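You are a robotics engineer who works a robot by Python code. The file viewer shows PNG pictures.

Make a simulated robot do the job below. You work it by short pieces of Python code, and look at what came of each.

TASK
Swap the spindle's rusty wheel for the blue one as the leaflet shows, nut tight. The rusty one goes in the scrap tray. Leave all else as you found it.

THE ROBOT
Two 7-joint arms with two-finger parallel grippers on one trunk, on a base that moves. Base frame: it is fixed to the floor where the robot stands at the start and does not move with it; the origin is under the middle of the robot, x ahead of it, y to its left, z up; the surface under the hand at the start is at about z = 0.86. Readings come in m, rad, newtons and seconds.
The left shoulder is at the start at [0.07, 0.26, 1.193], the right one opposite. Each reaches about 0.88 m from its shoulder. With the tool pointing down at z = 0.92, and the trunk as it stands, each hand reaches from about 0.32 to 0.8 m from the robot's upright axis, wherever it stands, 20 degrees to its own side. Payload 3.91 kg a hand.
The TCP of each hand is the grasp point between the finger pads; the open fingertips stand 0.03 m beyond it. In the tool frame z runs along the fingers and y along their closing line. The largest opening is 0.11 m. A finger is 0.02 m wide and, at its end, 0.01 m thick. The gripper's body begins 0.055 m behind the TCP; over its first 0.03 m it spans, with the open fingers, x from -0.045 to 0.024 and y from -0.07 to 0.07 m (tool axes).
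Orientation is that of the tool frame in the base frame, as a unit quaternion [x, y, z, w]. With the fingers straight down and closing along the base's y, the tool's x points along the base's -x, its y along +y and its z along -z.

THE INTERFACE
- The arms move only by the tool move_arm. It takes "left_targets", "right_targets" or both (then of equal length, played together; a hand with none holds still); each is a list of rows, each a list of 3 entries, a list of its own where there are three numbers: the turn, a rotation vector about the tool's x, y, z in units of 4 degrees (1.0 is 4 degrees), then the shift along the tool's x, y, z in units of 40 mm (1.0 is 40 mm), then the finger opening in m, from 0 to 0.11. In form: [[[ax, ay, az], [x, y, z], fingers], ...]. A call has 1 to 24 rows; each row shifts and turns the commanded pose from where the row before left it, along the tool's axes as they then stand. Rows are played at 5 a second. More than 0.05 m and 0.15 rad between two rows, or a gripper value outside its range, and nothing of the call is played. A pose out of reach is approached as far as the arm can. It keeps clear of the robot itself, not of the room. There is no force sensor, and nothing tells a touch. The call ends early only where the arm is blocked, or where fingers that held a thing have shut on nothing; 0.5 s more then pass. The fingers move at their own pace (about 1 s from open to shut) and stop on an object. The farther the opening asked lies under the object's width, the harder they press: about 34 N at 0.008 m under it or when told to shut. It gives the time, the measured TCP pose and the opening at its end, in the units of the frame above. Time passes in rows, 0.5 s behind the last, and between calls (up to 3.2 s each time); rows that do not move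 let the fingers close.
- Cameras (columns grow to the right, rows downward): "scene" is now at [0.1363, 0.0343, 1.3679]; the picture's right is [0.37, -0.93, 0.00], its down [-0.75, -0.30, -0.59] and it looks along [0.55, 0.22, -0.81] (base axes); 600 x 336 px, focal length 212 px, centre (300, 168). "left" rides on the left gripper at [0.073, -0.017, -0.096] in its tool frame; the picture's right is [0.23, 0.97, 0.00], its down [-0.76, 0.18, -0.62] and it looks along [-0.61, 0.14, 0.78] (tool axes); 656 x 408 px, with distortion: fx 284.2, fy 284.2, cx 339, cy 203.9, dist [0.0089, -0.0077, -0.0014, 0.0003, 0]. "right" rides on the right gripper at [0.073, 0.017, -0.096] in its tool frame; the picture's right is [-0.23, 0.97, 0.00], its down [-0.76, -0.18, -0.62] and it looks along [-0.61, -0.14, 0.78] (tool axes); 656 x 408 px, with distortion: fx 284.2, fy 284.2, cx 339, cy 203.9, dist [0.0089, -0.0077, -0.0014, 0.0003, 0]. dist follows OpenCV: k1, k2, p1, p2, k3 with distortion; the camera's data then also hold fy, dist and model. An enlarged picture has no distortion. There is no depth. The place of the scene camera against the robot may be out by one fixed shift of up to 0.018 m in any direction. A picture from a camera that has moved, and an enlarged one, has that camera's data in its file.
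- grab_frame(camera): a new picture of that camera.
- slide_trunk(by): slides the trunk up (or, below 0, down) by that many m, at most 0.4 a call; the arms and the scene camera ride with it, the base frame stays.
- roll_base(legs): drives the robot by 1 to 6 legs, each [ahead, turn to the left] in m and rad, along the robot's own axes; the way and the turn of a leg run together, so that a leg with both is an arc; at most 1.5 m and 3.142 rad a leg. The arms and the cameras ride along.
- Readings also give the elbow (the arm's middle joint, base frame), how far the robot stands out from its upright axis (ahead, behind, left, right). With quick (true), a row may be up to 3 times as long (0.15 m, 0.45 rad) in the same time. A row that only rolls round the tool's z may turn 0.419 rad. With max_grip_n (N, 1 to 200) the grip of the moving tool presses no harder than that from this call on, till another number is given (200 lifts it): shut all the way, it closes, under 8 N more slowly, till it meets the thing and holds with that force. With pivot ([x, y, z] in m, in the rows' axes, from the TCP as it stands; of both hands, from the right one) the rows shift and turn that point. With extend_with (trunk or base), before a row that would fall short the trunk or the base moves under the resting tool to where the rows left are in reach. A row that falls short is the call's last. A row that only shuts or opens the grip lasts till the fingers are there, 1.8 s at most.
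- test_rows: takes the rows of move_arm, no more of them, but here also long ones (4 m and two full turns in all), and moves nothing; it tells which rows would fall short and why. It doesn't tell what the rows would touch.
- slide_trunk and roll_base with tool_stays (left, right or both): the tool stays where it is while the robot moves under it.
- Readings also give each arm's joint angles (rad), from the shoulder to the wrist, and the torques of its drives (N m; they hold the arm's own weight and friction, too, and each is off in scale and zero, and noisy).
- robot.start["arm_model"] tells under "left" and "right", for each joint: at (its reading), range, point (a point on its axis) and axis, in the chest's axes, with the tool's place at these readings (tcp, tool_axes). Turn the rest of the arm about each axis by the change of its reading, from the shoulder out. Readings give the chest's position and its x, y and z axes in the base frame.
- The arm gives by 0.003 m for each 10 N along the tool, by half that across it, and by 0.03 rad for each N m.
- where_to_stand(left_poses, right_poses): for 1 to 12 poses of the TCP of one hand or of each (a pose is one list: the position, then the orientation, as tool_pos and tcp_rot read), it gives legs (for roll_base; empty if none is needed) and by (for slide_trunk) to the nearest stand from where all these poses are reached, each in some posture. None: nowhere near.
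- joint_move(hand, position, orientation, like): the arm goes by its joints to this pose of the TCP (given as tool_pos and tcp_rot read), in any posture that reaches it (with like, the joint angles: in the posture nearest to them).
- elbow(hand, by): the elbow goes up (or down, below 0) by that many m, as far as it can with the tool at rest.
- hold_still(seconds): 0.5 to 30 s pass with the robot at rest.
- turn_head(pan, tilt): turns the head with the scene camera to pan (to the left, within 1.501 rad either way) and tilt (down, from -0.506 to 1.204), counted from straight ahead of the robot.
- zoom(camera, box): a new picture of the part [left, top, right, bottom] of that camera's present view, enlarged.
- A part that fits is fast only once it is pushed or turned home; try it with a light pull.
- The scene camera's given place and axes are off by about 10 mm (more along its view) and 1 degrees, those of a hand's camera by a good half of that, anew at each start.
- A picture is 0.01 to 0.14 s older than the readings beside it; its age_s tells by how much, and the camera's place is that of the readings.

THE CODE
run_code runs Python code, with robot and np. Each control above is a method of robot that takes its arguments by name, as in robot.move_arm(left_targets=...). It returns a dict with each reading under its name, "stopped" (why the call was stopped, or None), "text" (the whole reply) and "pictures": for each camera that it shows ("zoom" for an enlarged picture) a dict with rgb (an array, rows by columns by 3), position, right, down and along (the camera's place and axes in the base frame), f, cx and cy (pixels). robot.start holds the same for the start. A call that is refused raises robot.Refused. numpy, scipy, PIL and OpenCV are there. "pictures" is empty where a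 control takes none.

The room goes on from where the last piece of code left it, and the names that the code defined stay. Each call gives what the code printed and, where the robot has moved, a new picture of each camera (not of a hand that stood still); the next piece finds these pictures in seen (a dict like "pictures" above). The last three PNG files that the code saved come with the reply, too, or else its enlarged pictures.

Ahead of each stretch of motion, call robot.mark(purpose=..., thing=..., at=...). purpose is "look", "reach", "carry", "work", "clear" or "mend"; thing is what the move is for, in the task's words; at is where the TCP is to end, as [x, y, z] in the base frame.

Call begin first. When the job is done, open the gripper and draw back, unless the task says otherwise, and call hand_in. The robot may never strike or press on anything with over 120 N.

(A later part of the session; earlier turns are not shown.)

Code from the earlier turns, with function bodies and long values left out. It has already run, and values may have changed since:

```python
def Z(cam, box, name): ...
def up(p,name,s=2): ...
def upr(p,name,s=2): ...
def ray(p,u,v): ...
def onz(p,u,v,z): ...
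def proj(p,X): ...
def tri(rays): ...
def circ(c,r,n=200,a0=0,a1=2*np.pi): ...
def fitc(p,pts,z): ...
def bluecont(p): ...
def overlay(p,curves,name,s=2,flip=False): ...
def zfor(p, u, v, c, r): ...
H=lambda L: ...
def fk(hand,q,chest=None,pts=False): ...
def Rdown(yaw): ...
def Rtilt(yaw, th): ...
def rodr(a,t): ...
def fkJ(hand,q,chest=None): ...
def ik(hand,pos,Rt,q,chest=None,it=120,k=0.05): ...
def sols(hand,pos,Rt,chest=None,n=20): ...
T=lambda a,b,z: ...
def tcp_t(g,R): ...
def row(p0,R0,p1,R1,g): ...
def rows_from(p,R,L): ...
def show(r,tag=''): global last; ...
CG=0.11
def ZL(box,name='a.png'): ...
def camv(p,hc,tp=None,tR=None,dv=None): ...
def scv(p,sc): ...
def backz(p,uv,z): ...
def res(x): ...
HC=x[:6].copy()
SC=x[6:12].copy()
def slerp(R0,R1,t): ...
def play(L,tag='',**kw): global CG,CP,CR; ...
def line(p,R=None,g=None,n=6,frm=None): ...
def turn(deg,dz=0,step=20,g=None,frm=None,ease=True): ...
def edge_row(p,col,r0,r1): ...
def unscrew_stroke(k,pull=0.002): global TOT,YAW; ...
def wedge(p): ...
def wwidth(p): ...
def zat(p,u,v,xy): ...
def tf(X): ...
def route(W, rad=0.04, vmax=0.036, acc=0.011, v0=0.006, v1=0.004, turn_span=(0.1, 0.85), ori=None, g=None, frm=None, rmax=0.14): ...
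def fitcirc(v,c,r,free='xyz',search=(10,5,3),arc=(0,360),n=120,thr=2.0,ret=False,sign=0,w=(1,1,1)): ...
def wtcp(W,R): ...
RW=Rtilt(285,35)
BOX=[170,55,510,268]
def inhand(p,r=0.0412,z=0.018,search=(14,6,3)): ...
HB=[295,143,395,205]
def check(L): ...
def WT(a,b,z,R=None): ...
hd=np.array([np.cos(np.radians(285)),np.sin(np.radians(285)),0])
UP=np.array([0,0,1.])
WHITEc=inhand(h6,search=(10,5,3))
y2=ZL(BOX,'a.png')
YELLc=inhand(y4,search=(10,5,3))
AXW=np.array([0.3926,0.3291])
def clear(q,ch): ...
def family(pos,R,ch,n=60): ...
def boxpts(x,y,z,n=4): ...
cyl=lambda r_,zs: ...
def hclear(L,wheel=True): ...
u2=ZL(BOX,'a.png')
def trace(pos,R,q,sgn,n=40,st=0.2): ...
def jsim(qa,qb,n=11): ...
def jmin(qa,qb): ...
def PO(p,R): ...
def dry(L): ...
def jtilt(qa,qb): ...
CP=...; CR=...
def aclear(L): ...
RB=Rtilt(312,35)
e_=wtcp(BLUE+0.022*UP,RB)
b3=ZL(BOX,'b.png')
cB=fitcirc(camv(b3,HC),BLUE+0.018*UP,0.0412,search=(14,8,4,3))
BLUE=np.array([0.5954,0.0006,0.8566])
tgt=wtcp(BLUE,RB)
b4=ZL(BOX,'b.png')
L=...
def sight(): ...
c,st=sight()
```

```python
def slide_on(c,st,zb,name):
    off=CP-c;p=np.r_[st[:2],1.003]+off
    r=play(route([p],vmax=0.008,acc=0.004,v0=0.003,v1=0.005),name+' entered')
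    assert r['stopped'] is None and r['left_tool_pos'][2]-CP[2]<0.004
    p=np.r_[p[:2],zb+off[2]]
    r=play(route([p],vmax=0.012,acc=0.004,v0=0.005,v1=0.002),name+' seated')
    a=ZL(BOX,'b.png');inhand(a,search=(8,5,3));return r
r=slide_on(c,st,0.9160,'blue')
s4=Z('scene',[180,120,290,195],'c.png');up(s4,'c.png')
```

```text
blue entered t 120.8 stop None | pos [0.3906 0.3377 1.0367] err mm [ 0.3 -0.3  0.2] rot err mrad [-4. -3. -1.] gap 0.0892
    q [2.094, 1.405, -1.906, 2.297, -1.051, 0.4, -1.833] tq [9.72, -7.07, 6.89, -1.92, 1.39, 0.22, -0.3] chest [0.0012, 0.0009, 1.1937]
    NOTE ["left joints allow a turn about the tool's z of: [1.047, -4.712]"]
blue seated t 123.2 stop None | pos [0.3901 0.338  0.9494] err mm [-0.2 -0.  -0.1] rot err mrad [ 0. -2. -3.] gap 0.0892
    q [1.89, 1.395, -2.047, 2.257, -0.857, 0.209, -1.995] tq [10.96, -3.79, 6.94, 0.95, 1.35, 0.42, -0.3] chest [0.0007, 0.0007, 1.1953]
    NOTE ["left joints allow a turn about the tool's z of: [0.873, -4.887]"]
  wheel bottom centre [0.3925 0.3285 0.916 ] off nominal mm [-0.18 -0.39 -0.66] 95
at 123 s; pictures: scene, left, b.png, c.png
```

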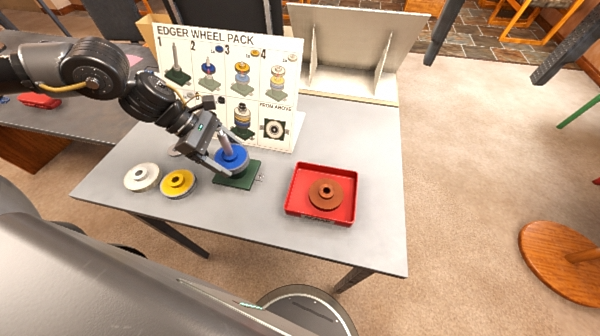

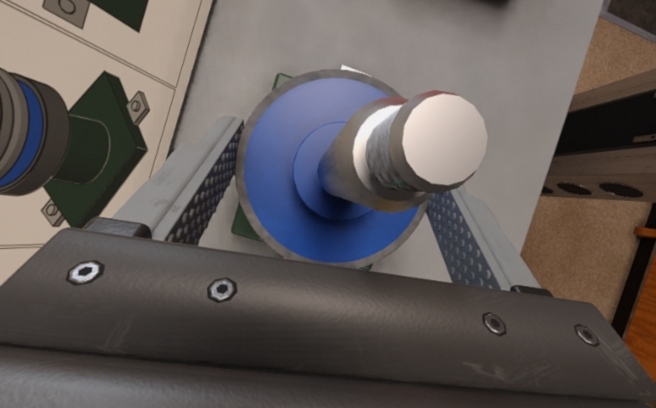

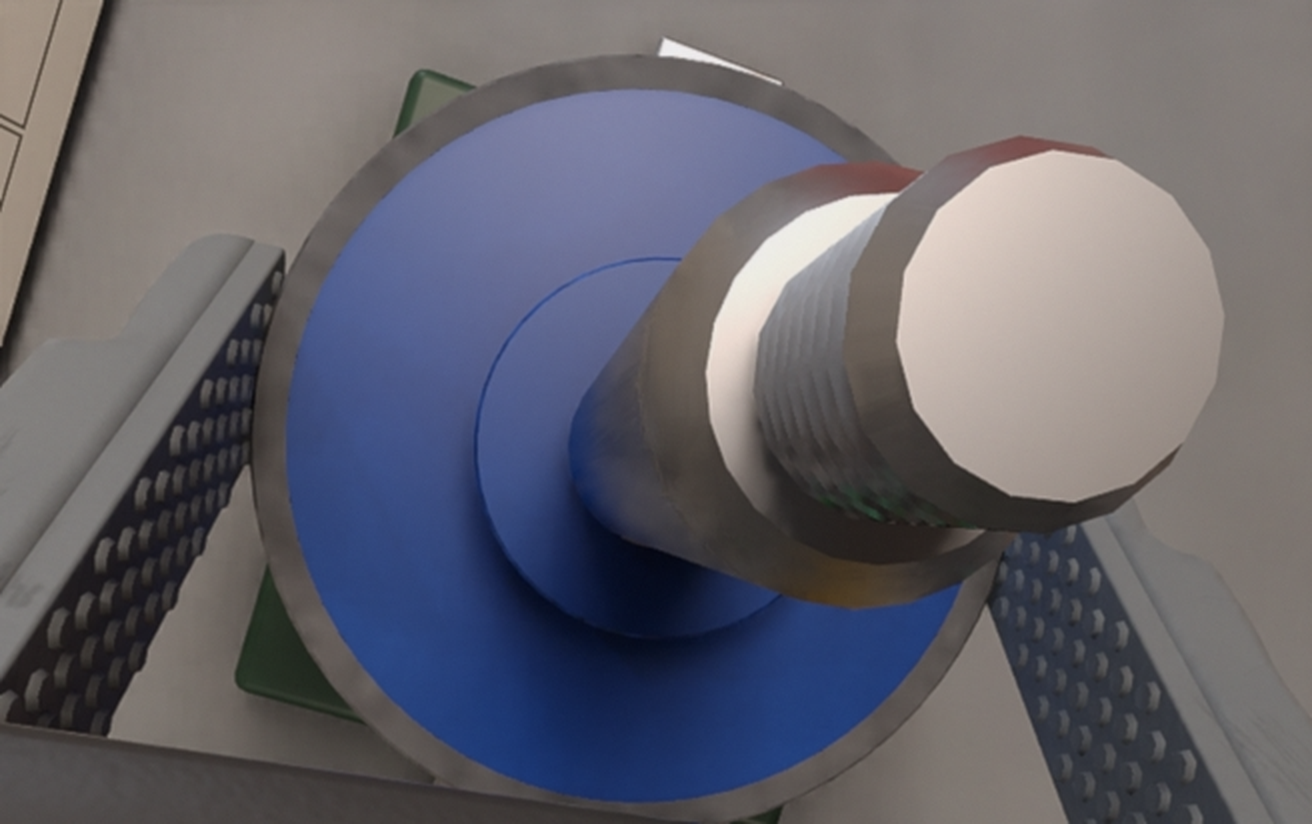

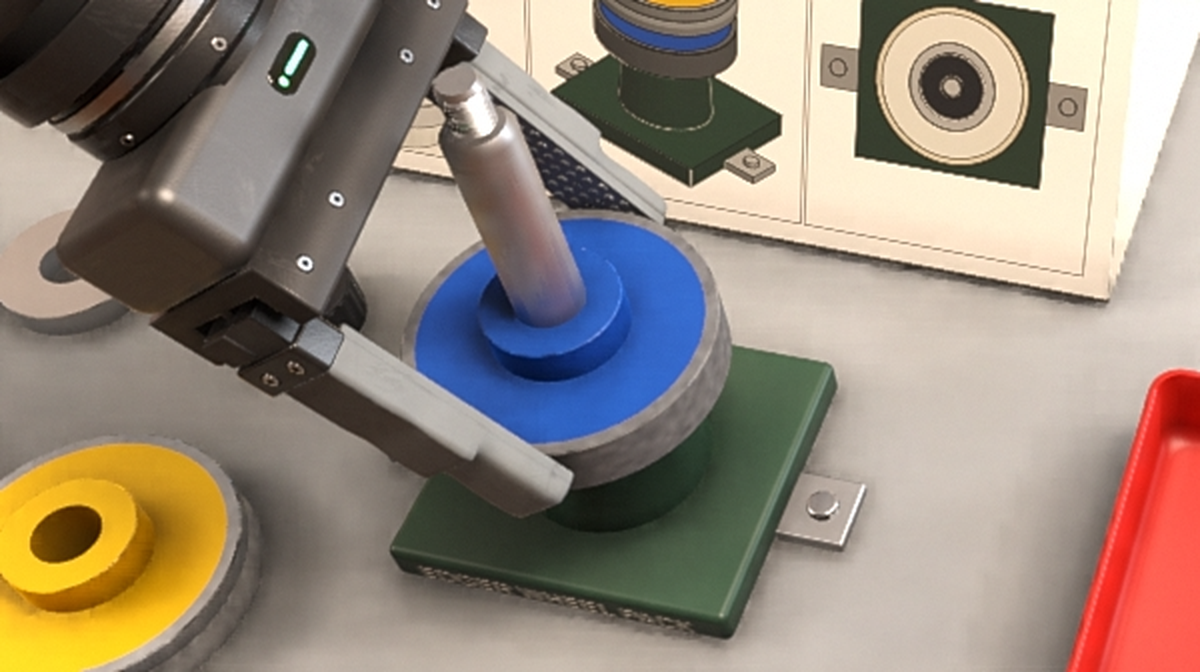

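```python
def depth(p,r_=0.0412):
    c=inhand(p,r=r_,search=(8,5,3));v=camv(p,HC)
    best=max((fitcirc(v,np.r_[c[:2]+d,z],0.005,search=(12,6,3)) for z in (1.0295,1.031,1.032) for d in [(0,0),(-.0006,-.0004)]),key=lambda k:k[2])
    print('  stud top above wheel bottom %.1f mm'%((best[0][2]-c[2])*1000),best);return best[0][2]-c[2]
depth(u2,0.045)
p=CP-0.001*UP
robot.mark(purpose='clear',thing='blue wheel',at=p.tolist())
r=play([(p,CR,0.0),(p,CR,0.11)],'blue released')
b5=ZL(BOX,'a.png');depth(b5)
s6=Z('scene',[110,130,230,205],'c.png');v=scv(s6,SC);overlay(v,[circ(YELLc+0.018*UP,0.0412,50),circ(WHITEc+0.018*UP,0.0412,50)],'c.png')
e_=wtcp(YELLc+0.03*UP,RW)
L=route([CP-0.09*hd+0.008*UP,e_+0.035*UP,e_],rad=[[0.025,0.03],[0.035,0.03]]);print(len(L));aclear(L);check(L+[(wtcp(YELLc,RW),RW,0.11)])
robot.mark(purpose='reach',thing='yellow wheel',at=wtcp(YELLc,RW).tolist())
r=play(L,'over yellow');print(r['left_elbow'])
y5=ZL(BOX,'b.png');cY=fitcirc(camv(y5,HC),YELLc+0.018*UP,0.0412,search=(14,8,4,3));print(cY)
```

```text
wheel bottom centre [0.3925 0.3288 0.9175] off nominal mm [-0.11 -0.31  0.71] 70
  stud top above wheel bottom 115.0 mm (array([0.3921, 0.329 , 1.0325]), 0.005, 108)
blue released t 124.0 stop None | pos [0.3894 0.3389 0.9497] err mm [-0.9  0.9  1.2] rot err mrad [ 0. -2. -3.] gap 0.1101
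    q [1.887, 1.393, -2.049, 2.251, -0.853, 0.209, -1.998] tq [9.39, -3.64, 5.99, 0.58, 1.11, 0.17, -0.35] chest [0.0007, 0.0006, 1.1953]
    NOTE ["left joints allow a turn about the tool's z of: [0.873, -4.887]"]
  wheel bottom centre [0.3924 0.3284 0.9162] off nominal mm [-0.25 -0.48  0.5 ] 96
  stud top above wheel bottom 115.0 mm (array([0.3925, 0.3285, 1.0312]), 0.005, 121)
9
elbow | arm axis: spindle leaf rhand | hand: spindle leaf rhand | q1-3
[[ 0.155  0.631  1.209  0.102  0.195  0.465  0.031  0.059  0.347  1.895  1.42  -2.05 ]
 [ 0.137  0.634  1.204  0.122  0.198  0.484  0.044  0.062  0.365  1.917  1.471 -2.045]
 [ 0.113  0.638  1.197  0.152  0.202  0.511  0.063  0.066  0.392  1.947  1.538 -2.034]
 [ 0.085  0.64   1.187  0.185  0.212  0.533  0.085  0.077  0.421  1.976  1.618 -2.012]
 [ 0.055  0.639  1.175  0.21   0.232  0.539  0.103  0.096  0.442  1.994  1.705 -1.982]
 [ 0.032  0.637  1.165  0.229  0.246  0.543  0.116  0.111  0.46   1.994  1.773 -1.959]
 [ 0.02   0.635  1.16   0.238  0.249  0.545  0.12   0.114  0.472  1.977  1.806 -1.978]
 [ 0.018  0.635  1.159  0.24   0.245  0.545  0.118  0.111  0.478  1.963  1.809 -2.015]
 [ 0.019  0.635  1.159  0.24   0.242  0.545  0.117  0.109  0.48   1.956  1.807 -2.038]]
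over yellow t 126.3 stop None | pos [0.2975 0.4652 0.9206] err mm [-0.7  0.9  0.3] rot err mrad [ 0. -2. -3.] gap 0.1101
    q [1.95, 1.808, -2.023, 2.122, -1.19, 0.387, -2.499] tq [4.17, -5.88, 6.3, 1.53, 0.67, 0.39, -0.28] chest [0.0009, 0.0004, 1.193]
    NOTE ["left joints allow a turn about the tool's z of: [0.524, -5.411]"]
[0.0178, 0.6355, 1.1557]
(array([0.3008, 0.4543, 0.8744]), 0.0412, 121)
at 126 s; pictures: scene, left, a.png, c.png, b.png
```

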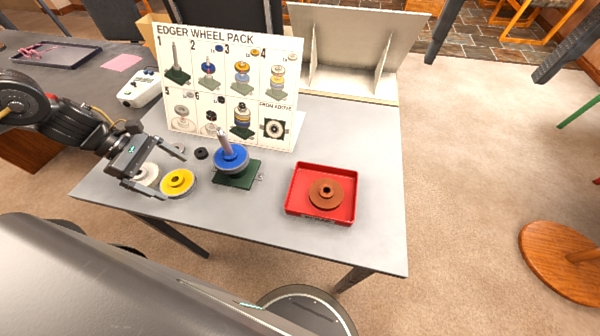

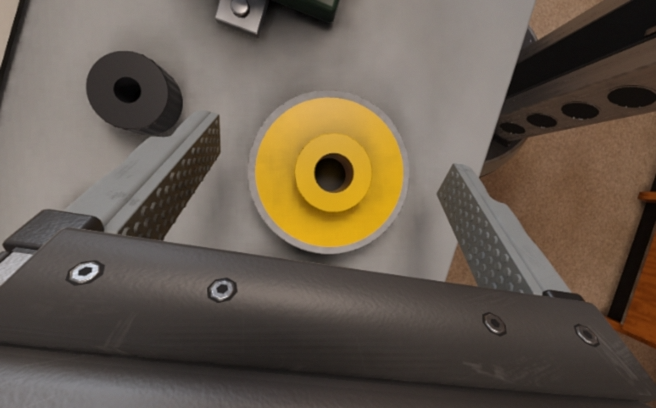

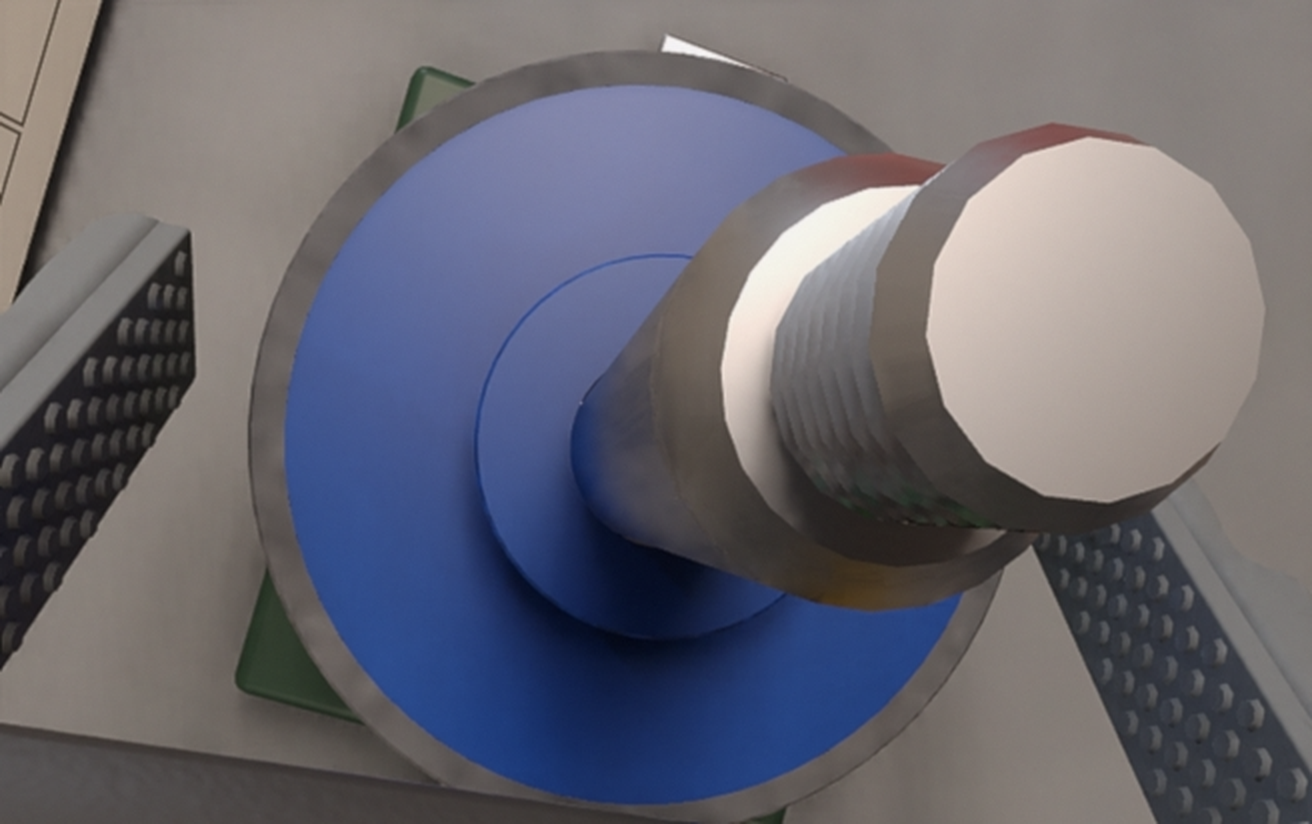

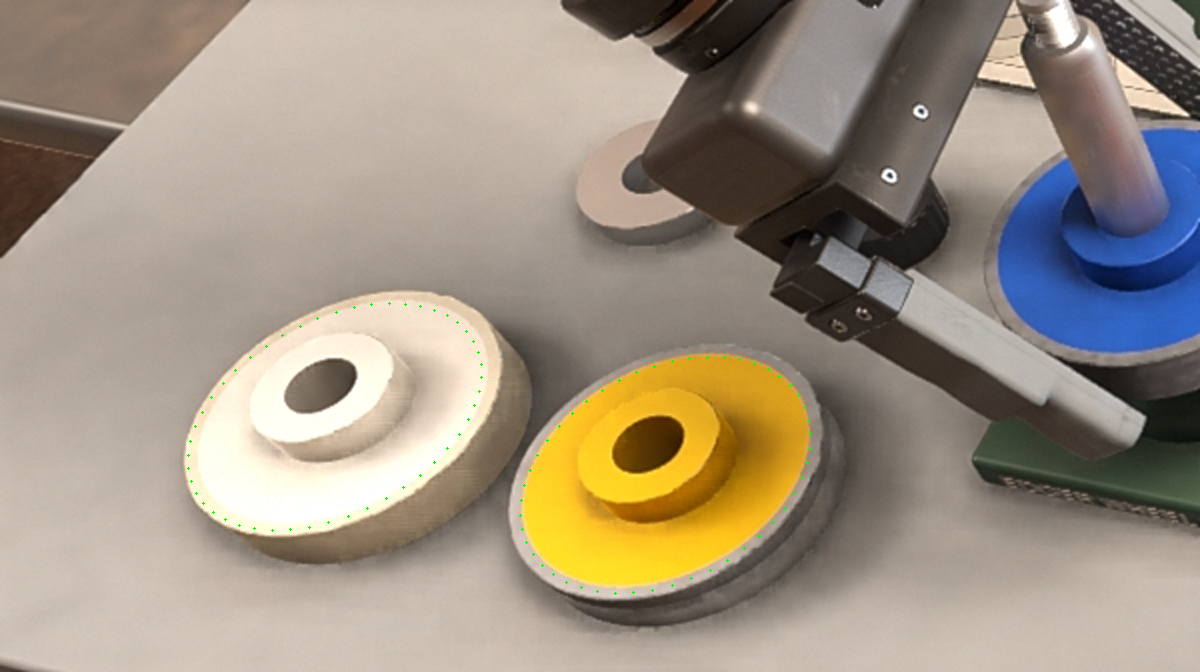

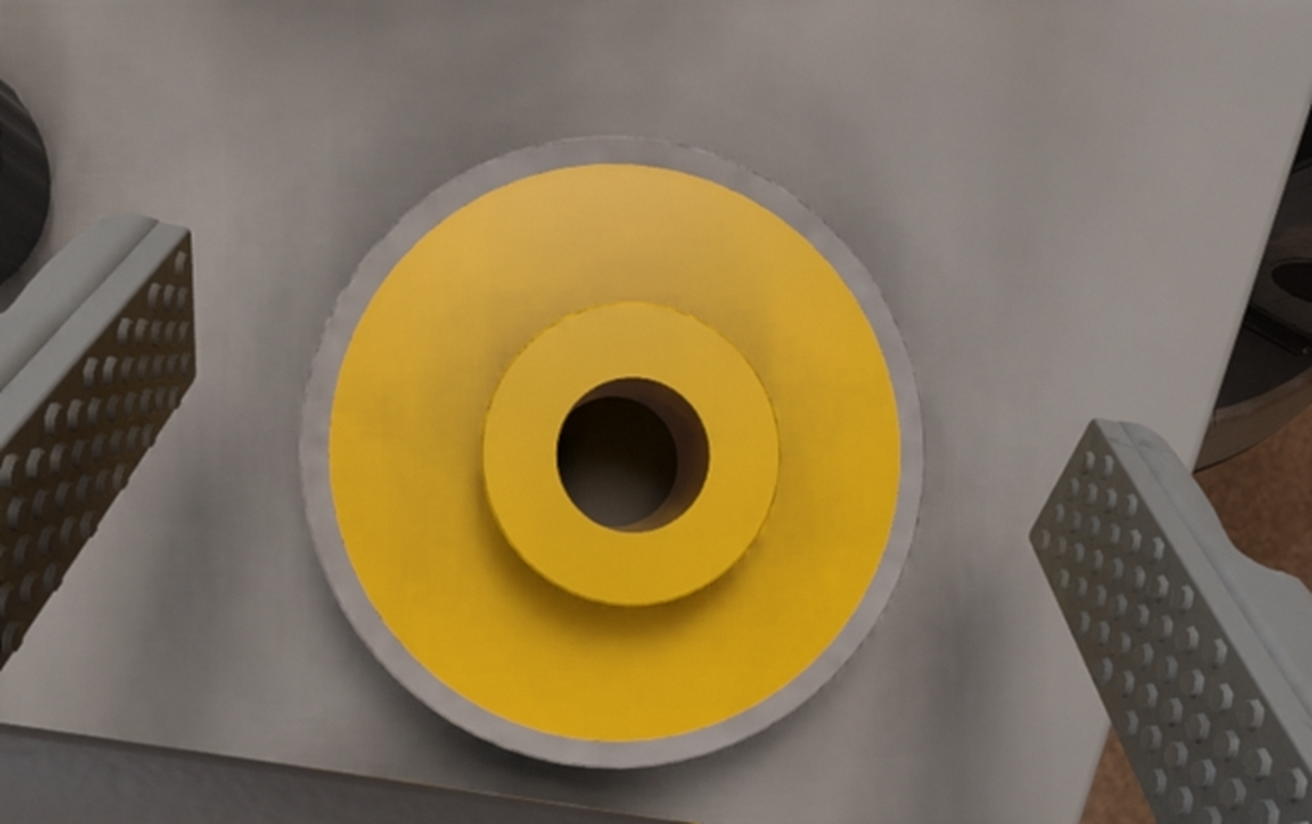

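```python
def fetch(cW,name,zb):
    tgt=wtcp(cW,RW)
    r=play(line(tgt,n=4)+[(tgt,CR,CG),(tgt,CR,0.0)],'grip '+name)
    a=ZL(BOX,'c.png');c=inhand(a,search=(10,5,3));assert 0.086<r['left_finger_gap']<0.091 and np.linalg.norm(c-cW)<0.003
    off=CP-c
    L=route([np.r_[CP[:2],1.055+off[2]],np.r_[AXW,1.062]+off,np.r_[AXW,1.038]+off],rad=[[0.09,0.055],[0.04,0.02]],vmax=0.032);check(L)
    robot.mark(purpose='carry',thing=name,at=(np.r_[AXW,zb]+off).tolist())
    play(L+[L[-1]],name+' over stud')
    return sight()
AXW=np.array([0.3925,0.3286])
c,st=fetch(cY[0]-0.0176*UP,'yellow wheel',0.9465)
print(dry([(WT(0,0,0.946),RW,0),(WT(0,0.1,0.96),RW,0),(WT(-0.07,0.25,0.93),RW,0),(WT(-0.07,0.25,0.857),RW,0),(WT(-0.07,0.25,0.95),RW,0),(WT(-0.03,0.1,1.06),RW,0),(WT(0,0,1.06),RW,0),(WT(0,0,0.976),RW,0),(WT(0,0.08,1.0),RW,0),(T(0.04,0.215,0.98),Rdown(285),0),(T(0.04,0.215,0.89),Rdown(285),0),(T(0.04,0.215,0.98),Rdown(300),0),(T(0.02,0.1,1.08),Rdown(340),0),(T(0,0,1.09),Rdown(369),0)]))
```

```text
grip yellow wheel t 128.4 stop None | pos [0.2977 0.4639 0.891 ] err mm [-0.7  0.5  1.4] rot err mrad [-2. -0. -2.] gap 0.0889
    q [1.897, 1.782, -2.115, 2.087, -1.072, 0.344, -2.539] tq [3.12, -5.73, 5.31, 1.84, 0.78, 0.1, -0.27] chest [0.0005, 0.0001, 1.1931]
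    NOTE ["left joints allow a turn about the tool's z of: [0.349, -5.411]"]
  wheel bottom centre [0.3005 0.4543 0.8561] off nominal mm [-0.28  0.01 -0.7 ] 117
yellow wheel over stud t 131.6 stop None | pos [0.3919 0.339  1.0724] err mm [1.6 1.3 0.9] rot err mrad [-2. -0. -2.] gap 0.0889
    q [1.604, 1.381, -1.18, 2.283, -1.272, 0.485, -1.782] tq [11.0, -0.02, 6.8, -2.66, 1.45, 0.13, -0.36] chest [-0.0009, 0.0002, 1.1932]
    NOTE ["left joints allow a turn about the tool's z of: [1.222, -4.712]"]
  wheel bottom centre [0.3925 0.3286 1.038 ] off nominal mm [-0.29  0.01 -0.69] 117
  bore top (array([0.3924, 0.3287, 1.068 ]), 0.0103, 121) stud (array([0.3921, 0.3277, 1.031 ]), 0.005, 121) stud-wheel mm [-0.34 -0.9  -7.01]
every row is in reach
at 132 s; pictures: scene, left, c.png, b.png, a.png
```

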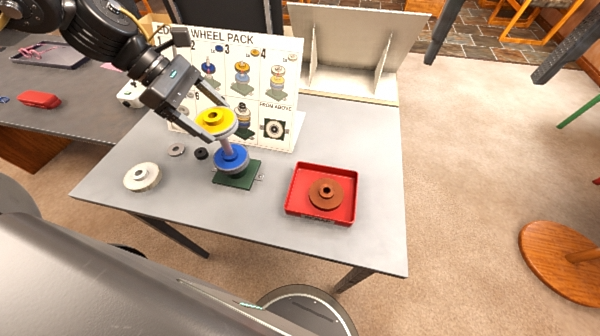

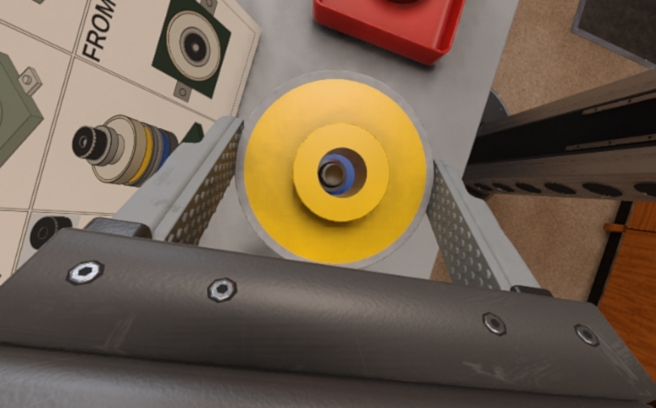

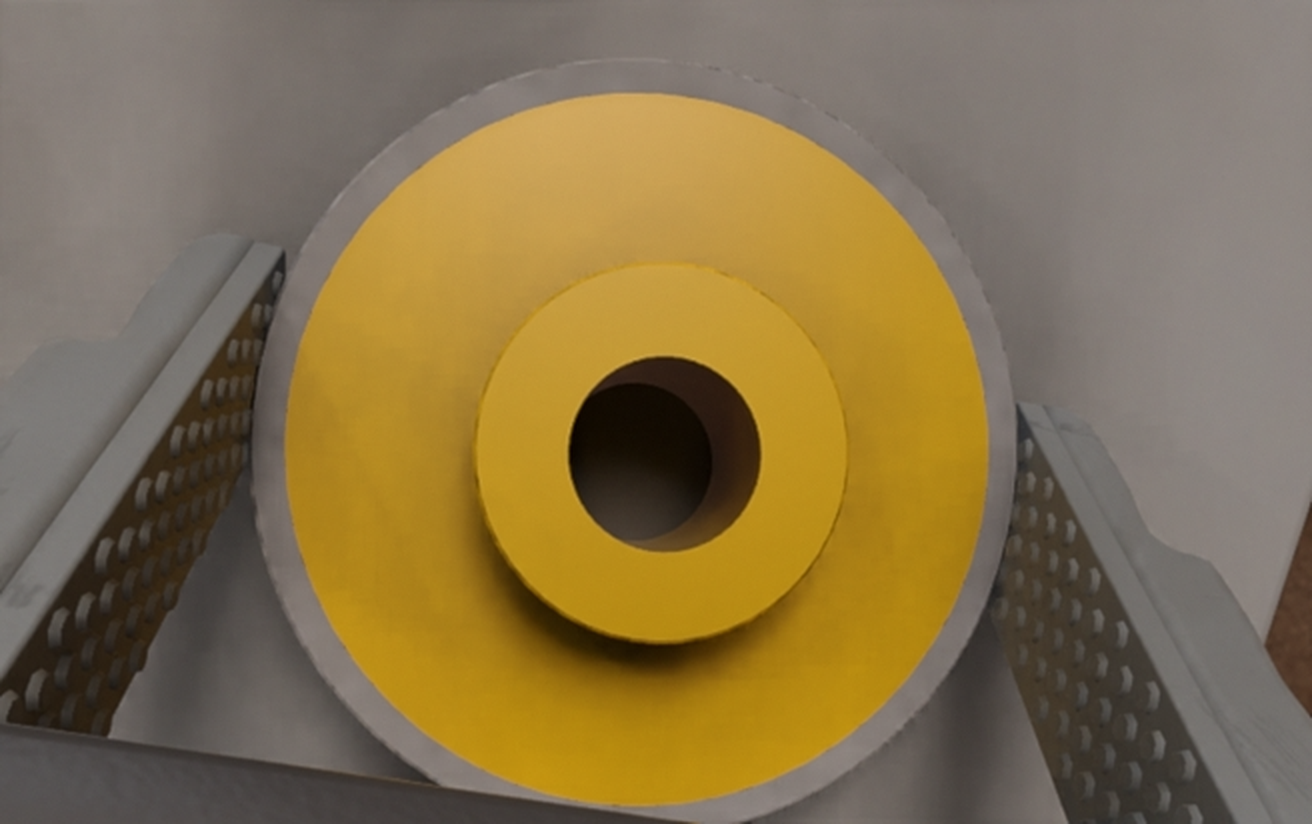

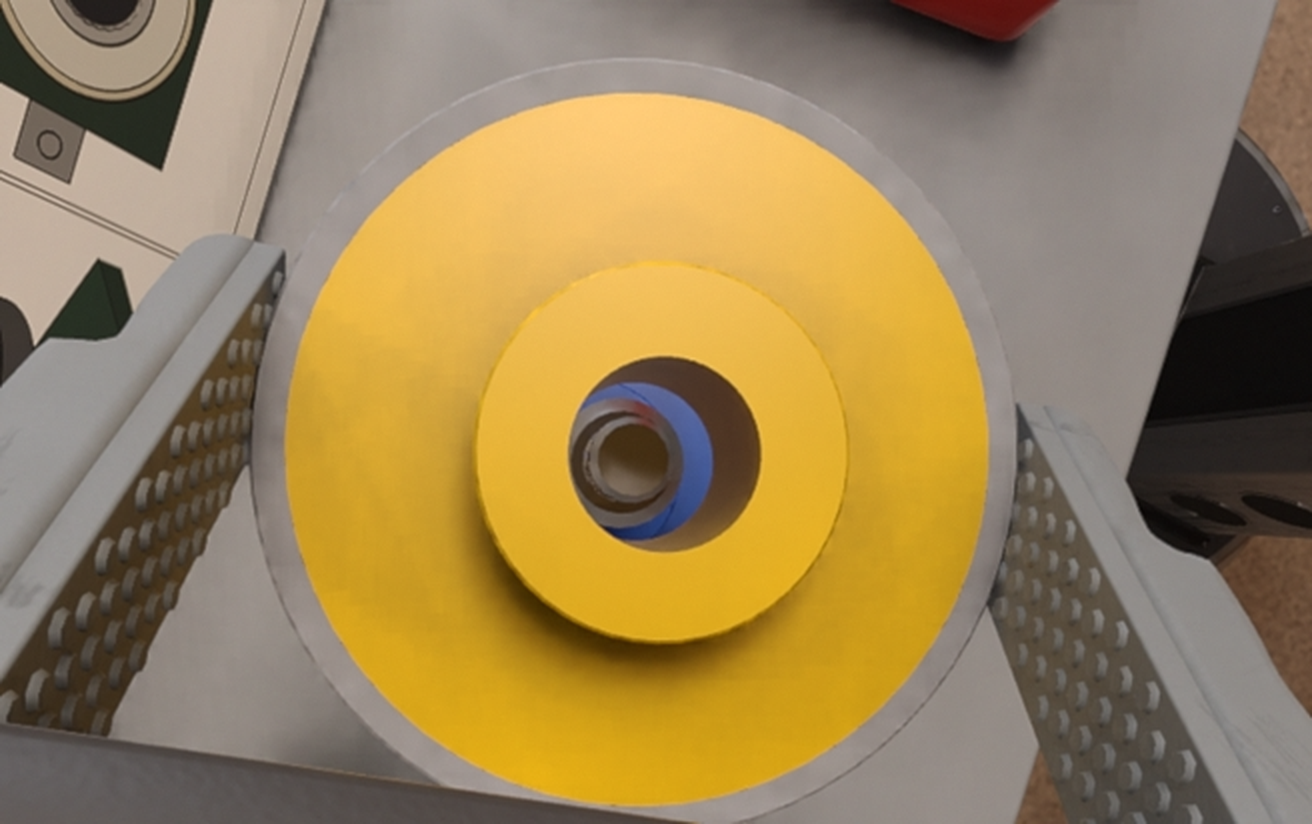

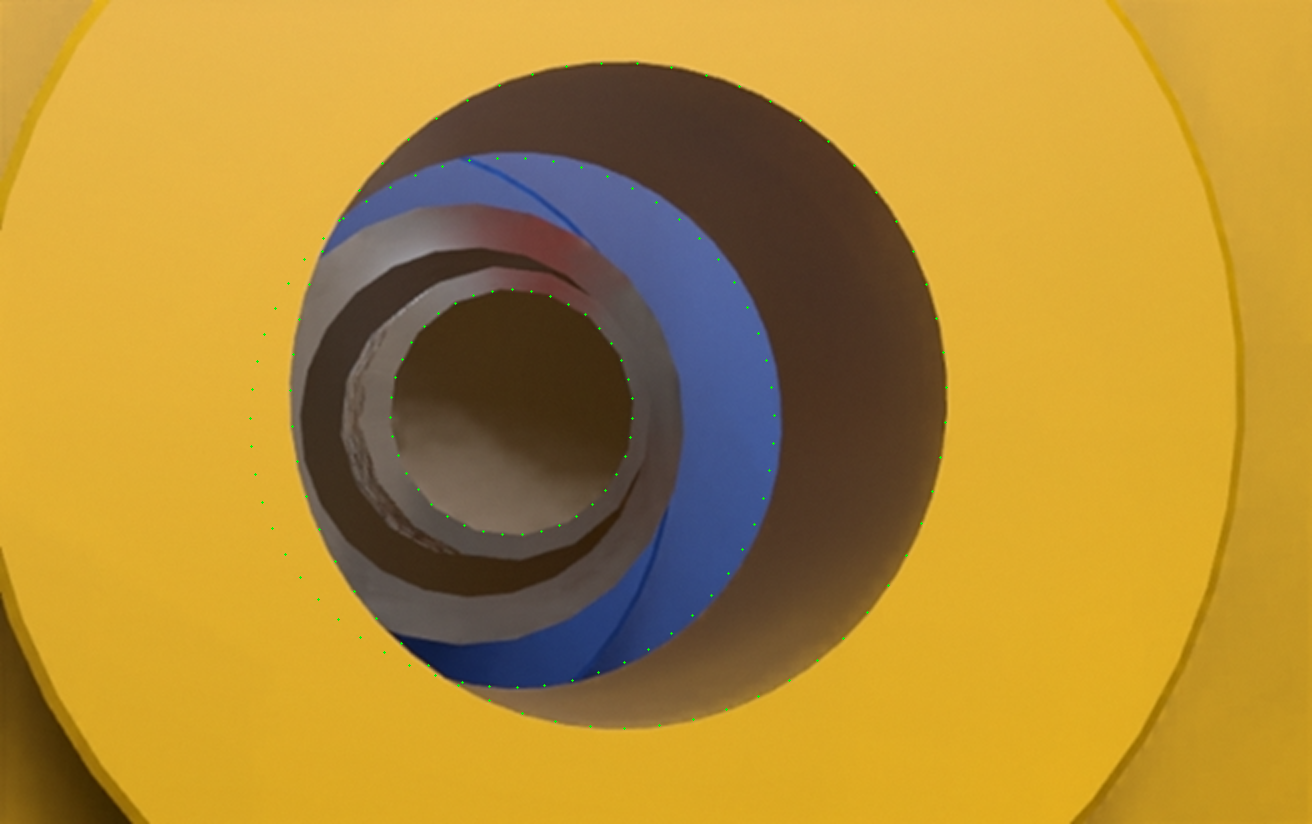

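```python
r=slide_on(c,st,0.9450,'yellow')
s4=Z('scene',[110,110,290,205],'c.png');overlay(scv(s4,SC),[circ(WHITEc+0.018*UP,0.0412,50)],'c.png')
y6=ZL(BOX,'b.png');depth(y6);depth(y2)
```

```text
yellow entered t 133.2 stop None | pos [0.3895 0.3377 1.0372] err mm [-0.5  0.9  0.7] rot err mrad [-0. -1. -1.] gap 0.0889
    q [1.511, 1.4, -1.222, 2.295, -1.199, 0.4, -1.831] tq [10.02, 1.45, 6.74, -1.89, 1.57, 0.11, -0.28] chest [-0.0008, 0.0, 1.1932]
    NOTE ["left joints allow a turn about the tool's z of: [1.047, -4.712]"]
yellow seated t 135.1 stop None | pos [0.3909 0.3361 0.9801] err mm [ 0.9 -0.7  1.6] rot err mrad [-2. -2.  1.] gap 0.0889
    q [1.361, 1.41, -1.293, 2.279, -1.077, 0.267, -1.934] tq [8.4, 2.52, 5.48, 0.39, 0.87, 0.41, -0.39] chest [-0.0007, 0.0, 1.1933]
    NOTE ["left joints allow a turn about the tool's z of: [1.047, -4.887]"]
  wheel bottom centre [0.3922 0.3277 0.945 ] off nominal mm [-0.28  0.03 -0.67] 117
  wheel bottom centre [0.3922 0.3277 0.945 ] off nominal mm [-0.28  0.03 -0.67] 117
  stud top above wheel bottom 85.1 mm (array([0.3924, 0.328 , 1.0301]), 0.005, 121)
  wheel bottom centre [0.3924 0.3291 0.9463] off nominal mm [-0.14 -0.5  -0.38] 121
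  stud top above wheel bottom 85.1 mm (array([0.3924, 0.3297, 1.0314]), 0.005, 121)
at 135 s; pictures: scene, left, c.png, b.png
```

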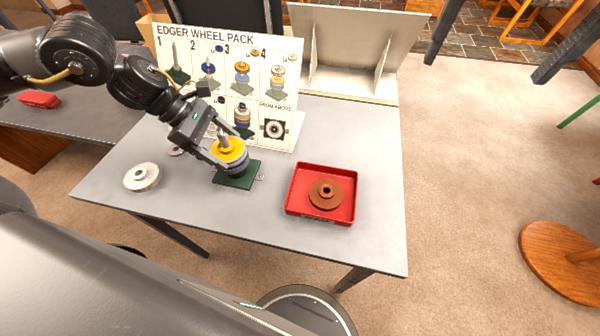

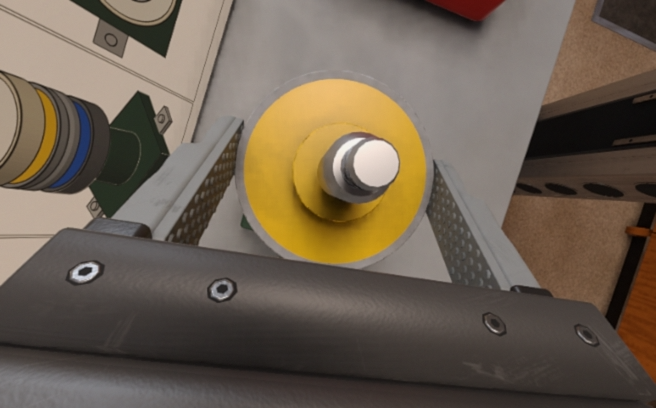

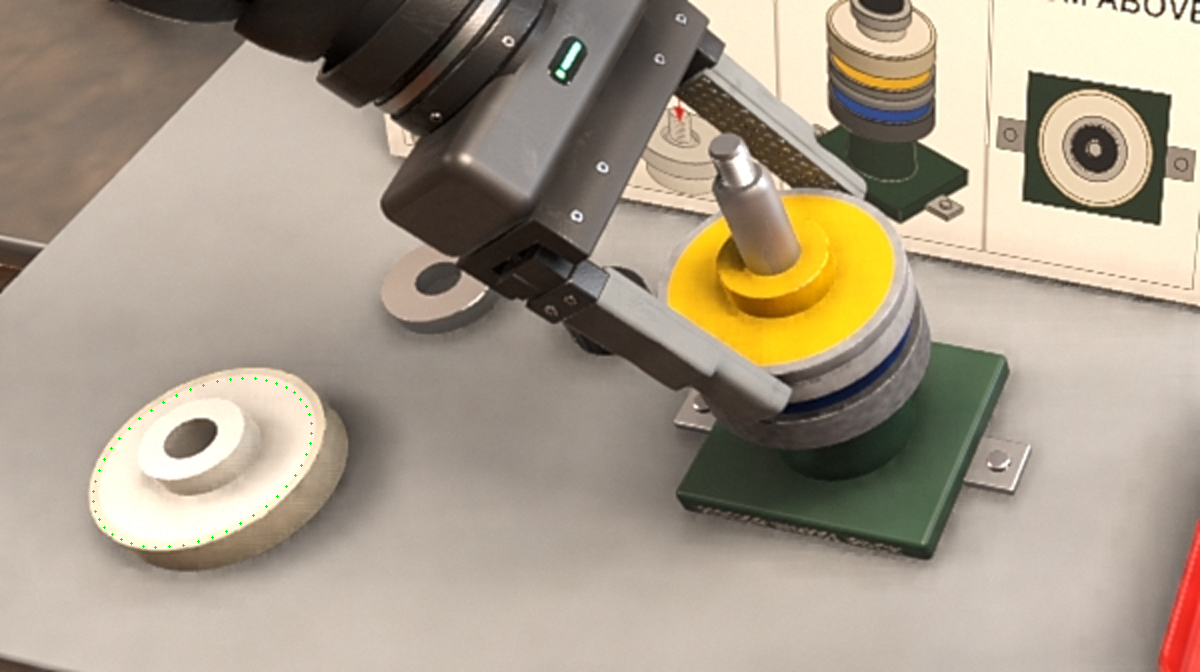

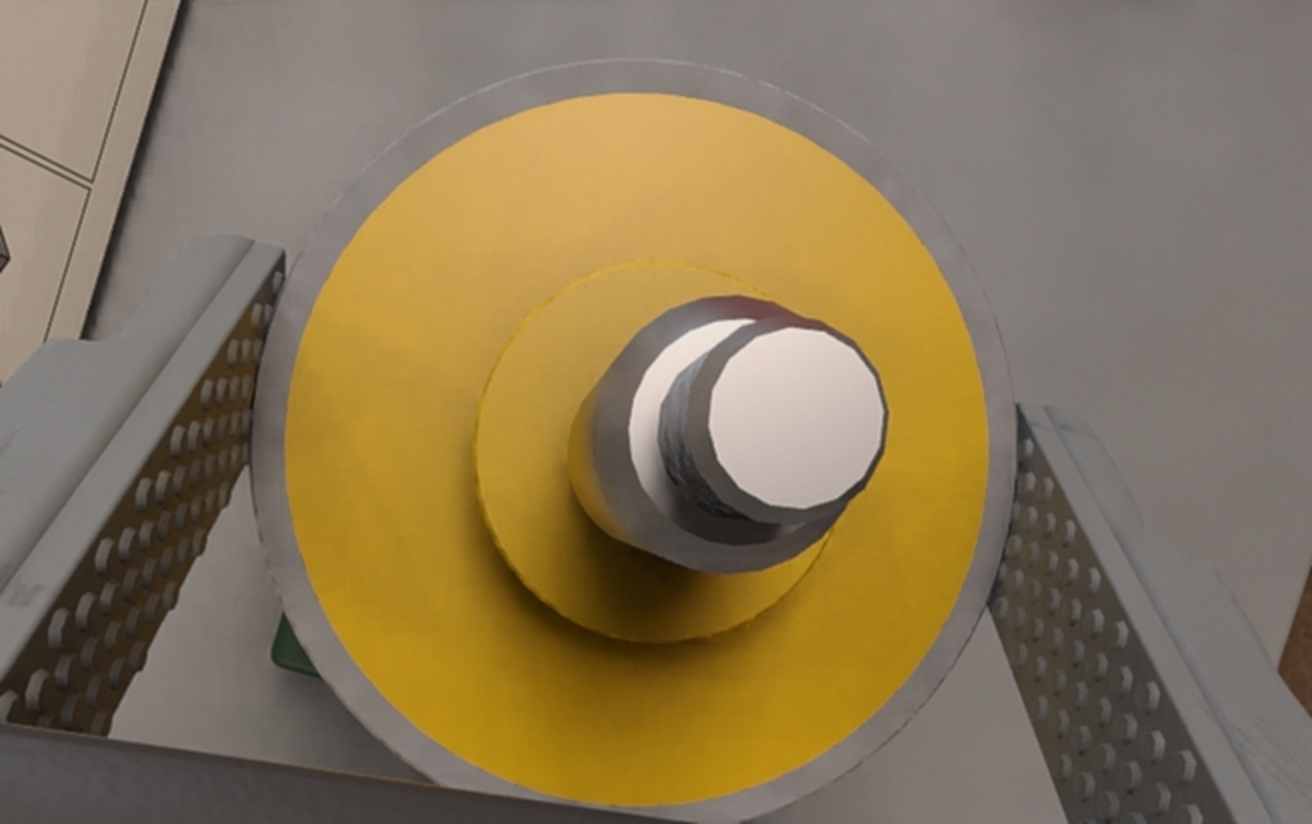

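```python
robot.mark(purpose='clear',thing='yellow wheel',at=CP.tolist())
r=play([(CP,CR,0.11)],'yellow released')
e_=wtcp(WHITEc+0.032*UP,RW)
L=route([CP-0.10*hd+0.008*UP,e_+0.045*UP,e_],rad=[[0.035,0.06],[0.07,0.04]]);print(len(L));check(L+[(wtcp(WHITEc,RW),RW,0.11)])
robot.mark(purpose='reach',thing='white wheel',at=wtcp(WHITEc,RW).tolist())
r=play(L,'over white');print(r['left_elbow'])
h7=ZL(BOX,'b.png');cWh=fitcirc(camv(h7,HC),WHITEc+0.018*UP,0.045,search=(12,8,4,3));print(cWh);cWh=fitcirc(camv(h7,HC),cWh[0],0.0412,search=(4,3));print(cWh)
```

```text
yellow released t 135.9 stop None | pos [0.3893 0.3364 0.9794] err mm [-0.7 -0.4  0.9] rot err mrad [-2. -0. -2.] gap 0.11
    q [1.358, 1.412, -1.295, 2.279, -1.075, 0.264, -1.936] tq [9.2, 3.49, 6.18, -0.46, 1.14, 0.16, -0.35] chest [-0.001, -0.0002, 1.1932]
    NOTE ["left joints allow a turn about the tool's z of: [1.047, -4.887]"]
12
over white t 138.8 stop None | pos [0.2806 0.5742 0.9227] err mm [0.6 1.6 0.3] rot err mrad [-2. -0. -2.] gap 0.11
    q [1.154, 1.805, -1.45, 1.761, -1.108, 0.632, -2.855] tq [3.37, 7.55, 6.24, -0.34, 0.41, 0.41, -0.29] chest [0.0005, 0.0002, 1.1951]
    NOTE ["left joints allow a turn about the tool's z of: [0.175, -5.934]"]
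[0.0199, 0.6371, 1.2209]
(array([0.2816, 0.5606, 0.875 ]), 0.045, 117)
(array([0.2814, 0.5605, 0.8746]), 0.0412, 119)
at 139 s; pictures: scene, left, b.png
```

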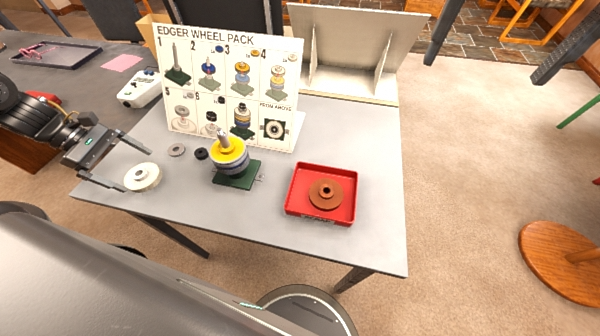

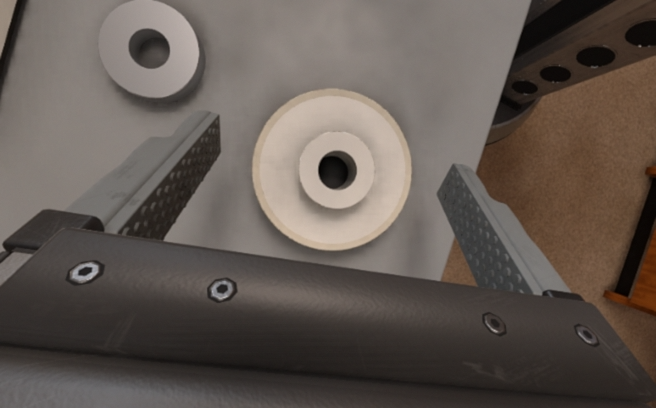

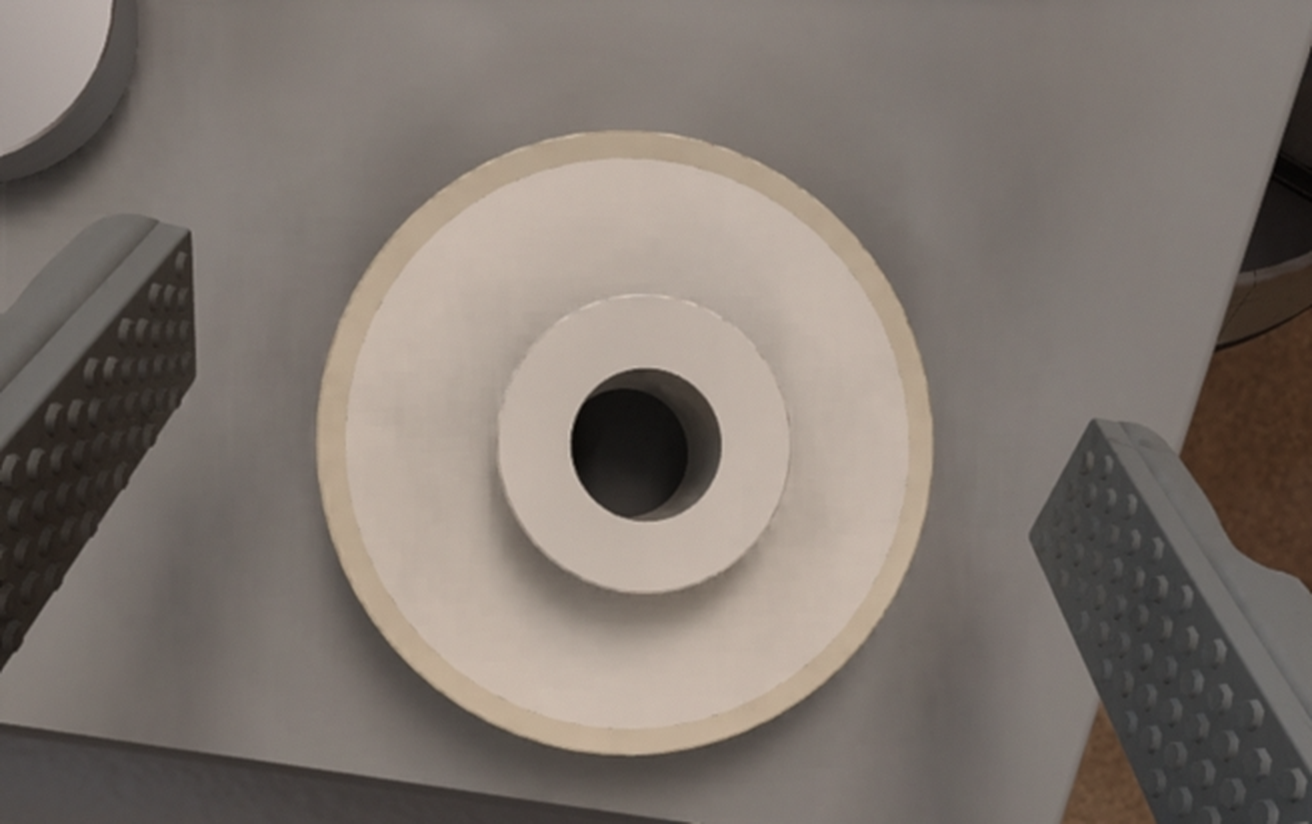

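```python
AXW=np.array([0.3923,0.3280])
c,st=fetch(cWh[0]-0.0178*UP,'white wheel',0.9760)
```

```text
grip white wheel t 141.0 stop None | pos [0.2786 0.57   0.8903] err mm [-0.4  0.4  0.6] rot err mrad [-3. -2. -1.] gap 0.089
    q [1.122, 1.782, -1.543, 1.754, -0.983, 0.611, -2.85] tq [3.3, 8.35, 5.81, -0.51, 0.53, 0.36, -0.26] chest [0.0005, 0.0001, 1.1951]
    NOTE ["left joints allow a turn about the tool's z of: [0.175, -5.934]"]
  wheel bottom centre [0.2809 0.5613 0.8559] off nominal mm [-0.49  0.79 -0.9 ] 114
white wheel over stud t 144.8 stop None | pos [0.3907 0.3368 1.0715] err mm [ 0.3  0.5 -0.2] rot err mrad [ 1. -1.  2.] gap 0.089
    q [-0.265, 1.955, 0.309, 2.295, -0.709, 0.487, -1.766] tq [10.31, 12.72, 6.36, -3.8, 1.45, 0.12, -0.36] chest [0.0011, 0.0018, 1.1937]
    NOTE ["left joints allow a turn about the tool's z of: [1.222, -4.712]"]
  wheel bottom centre [0.3923 0.3281 1.038 ] off nominal mm [-0.52  0.88 -0.93] 116
  bore top (array([0.3923, 0.328 , 1.068 ]), 0.0103, 121) stud (array([0.393 , 0.3278, 1.031 ]), 0.005, 121) stud-wheel mm [ 0.71 -0.33 -6.97]
at 145 s; pictures: scene, left, c.png, b.png, a.png
```

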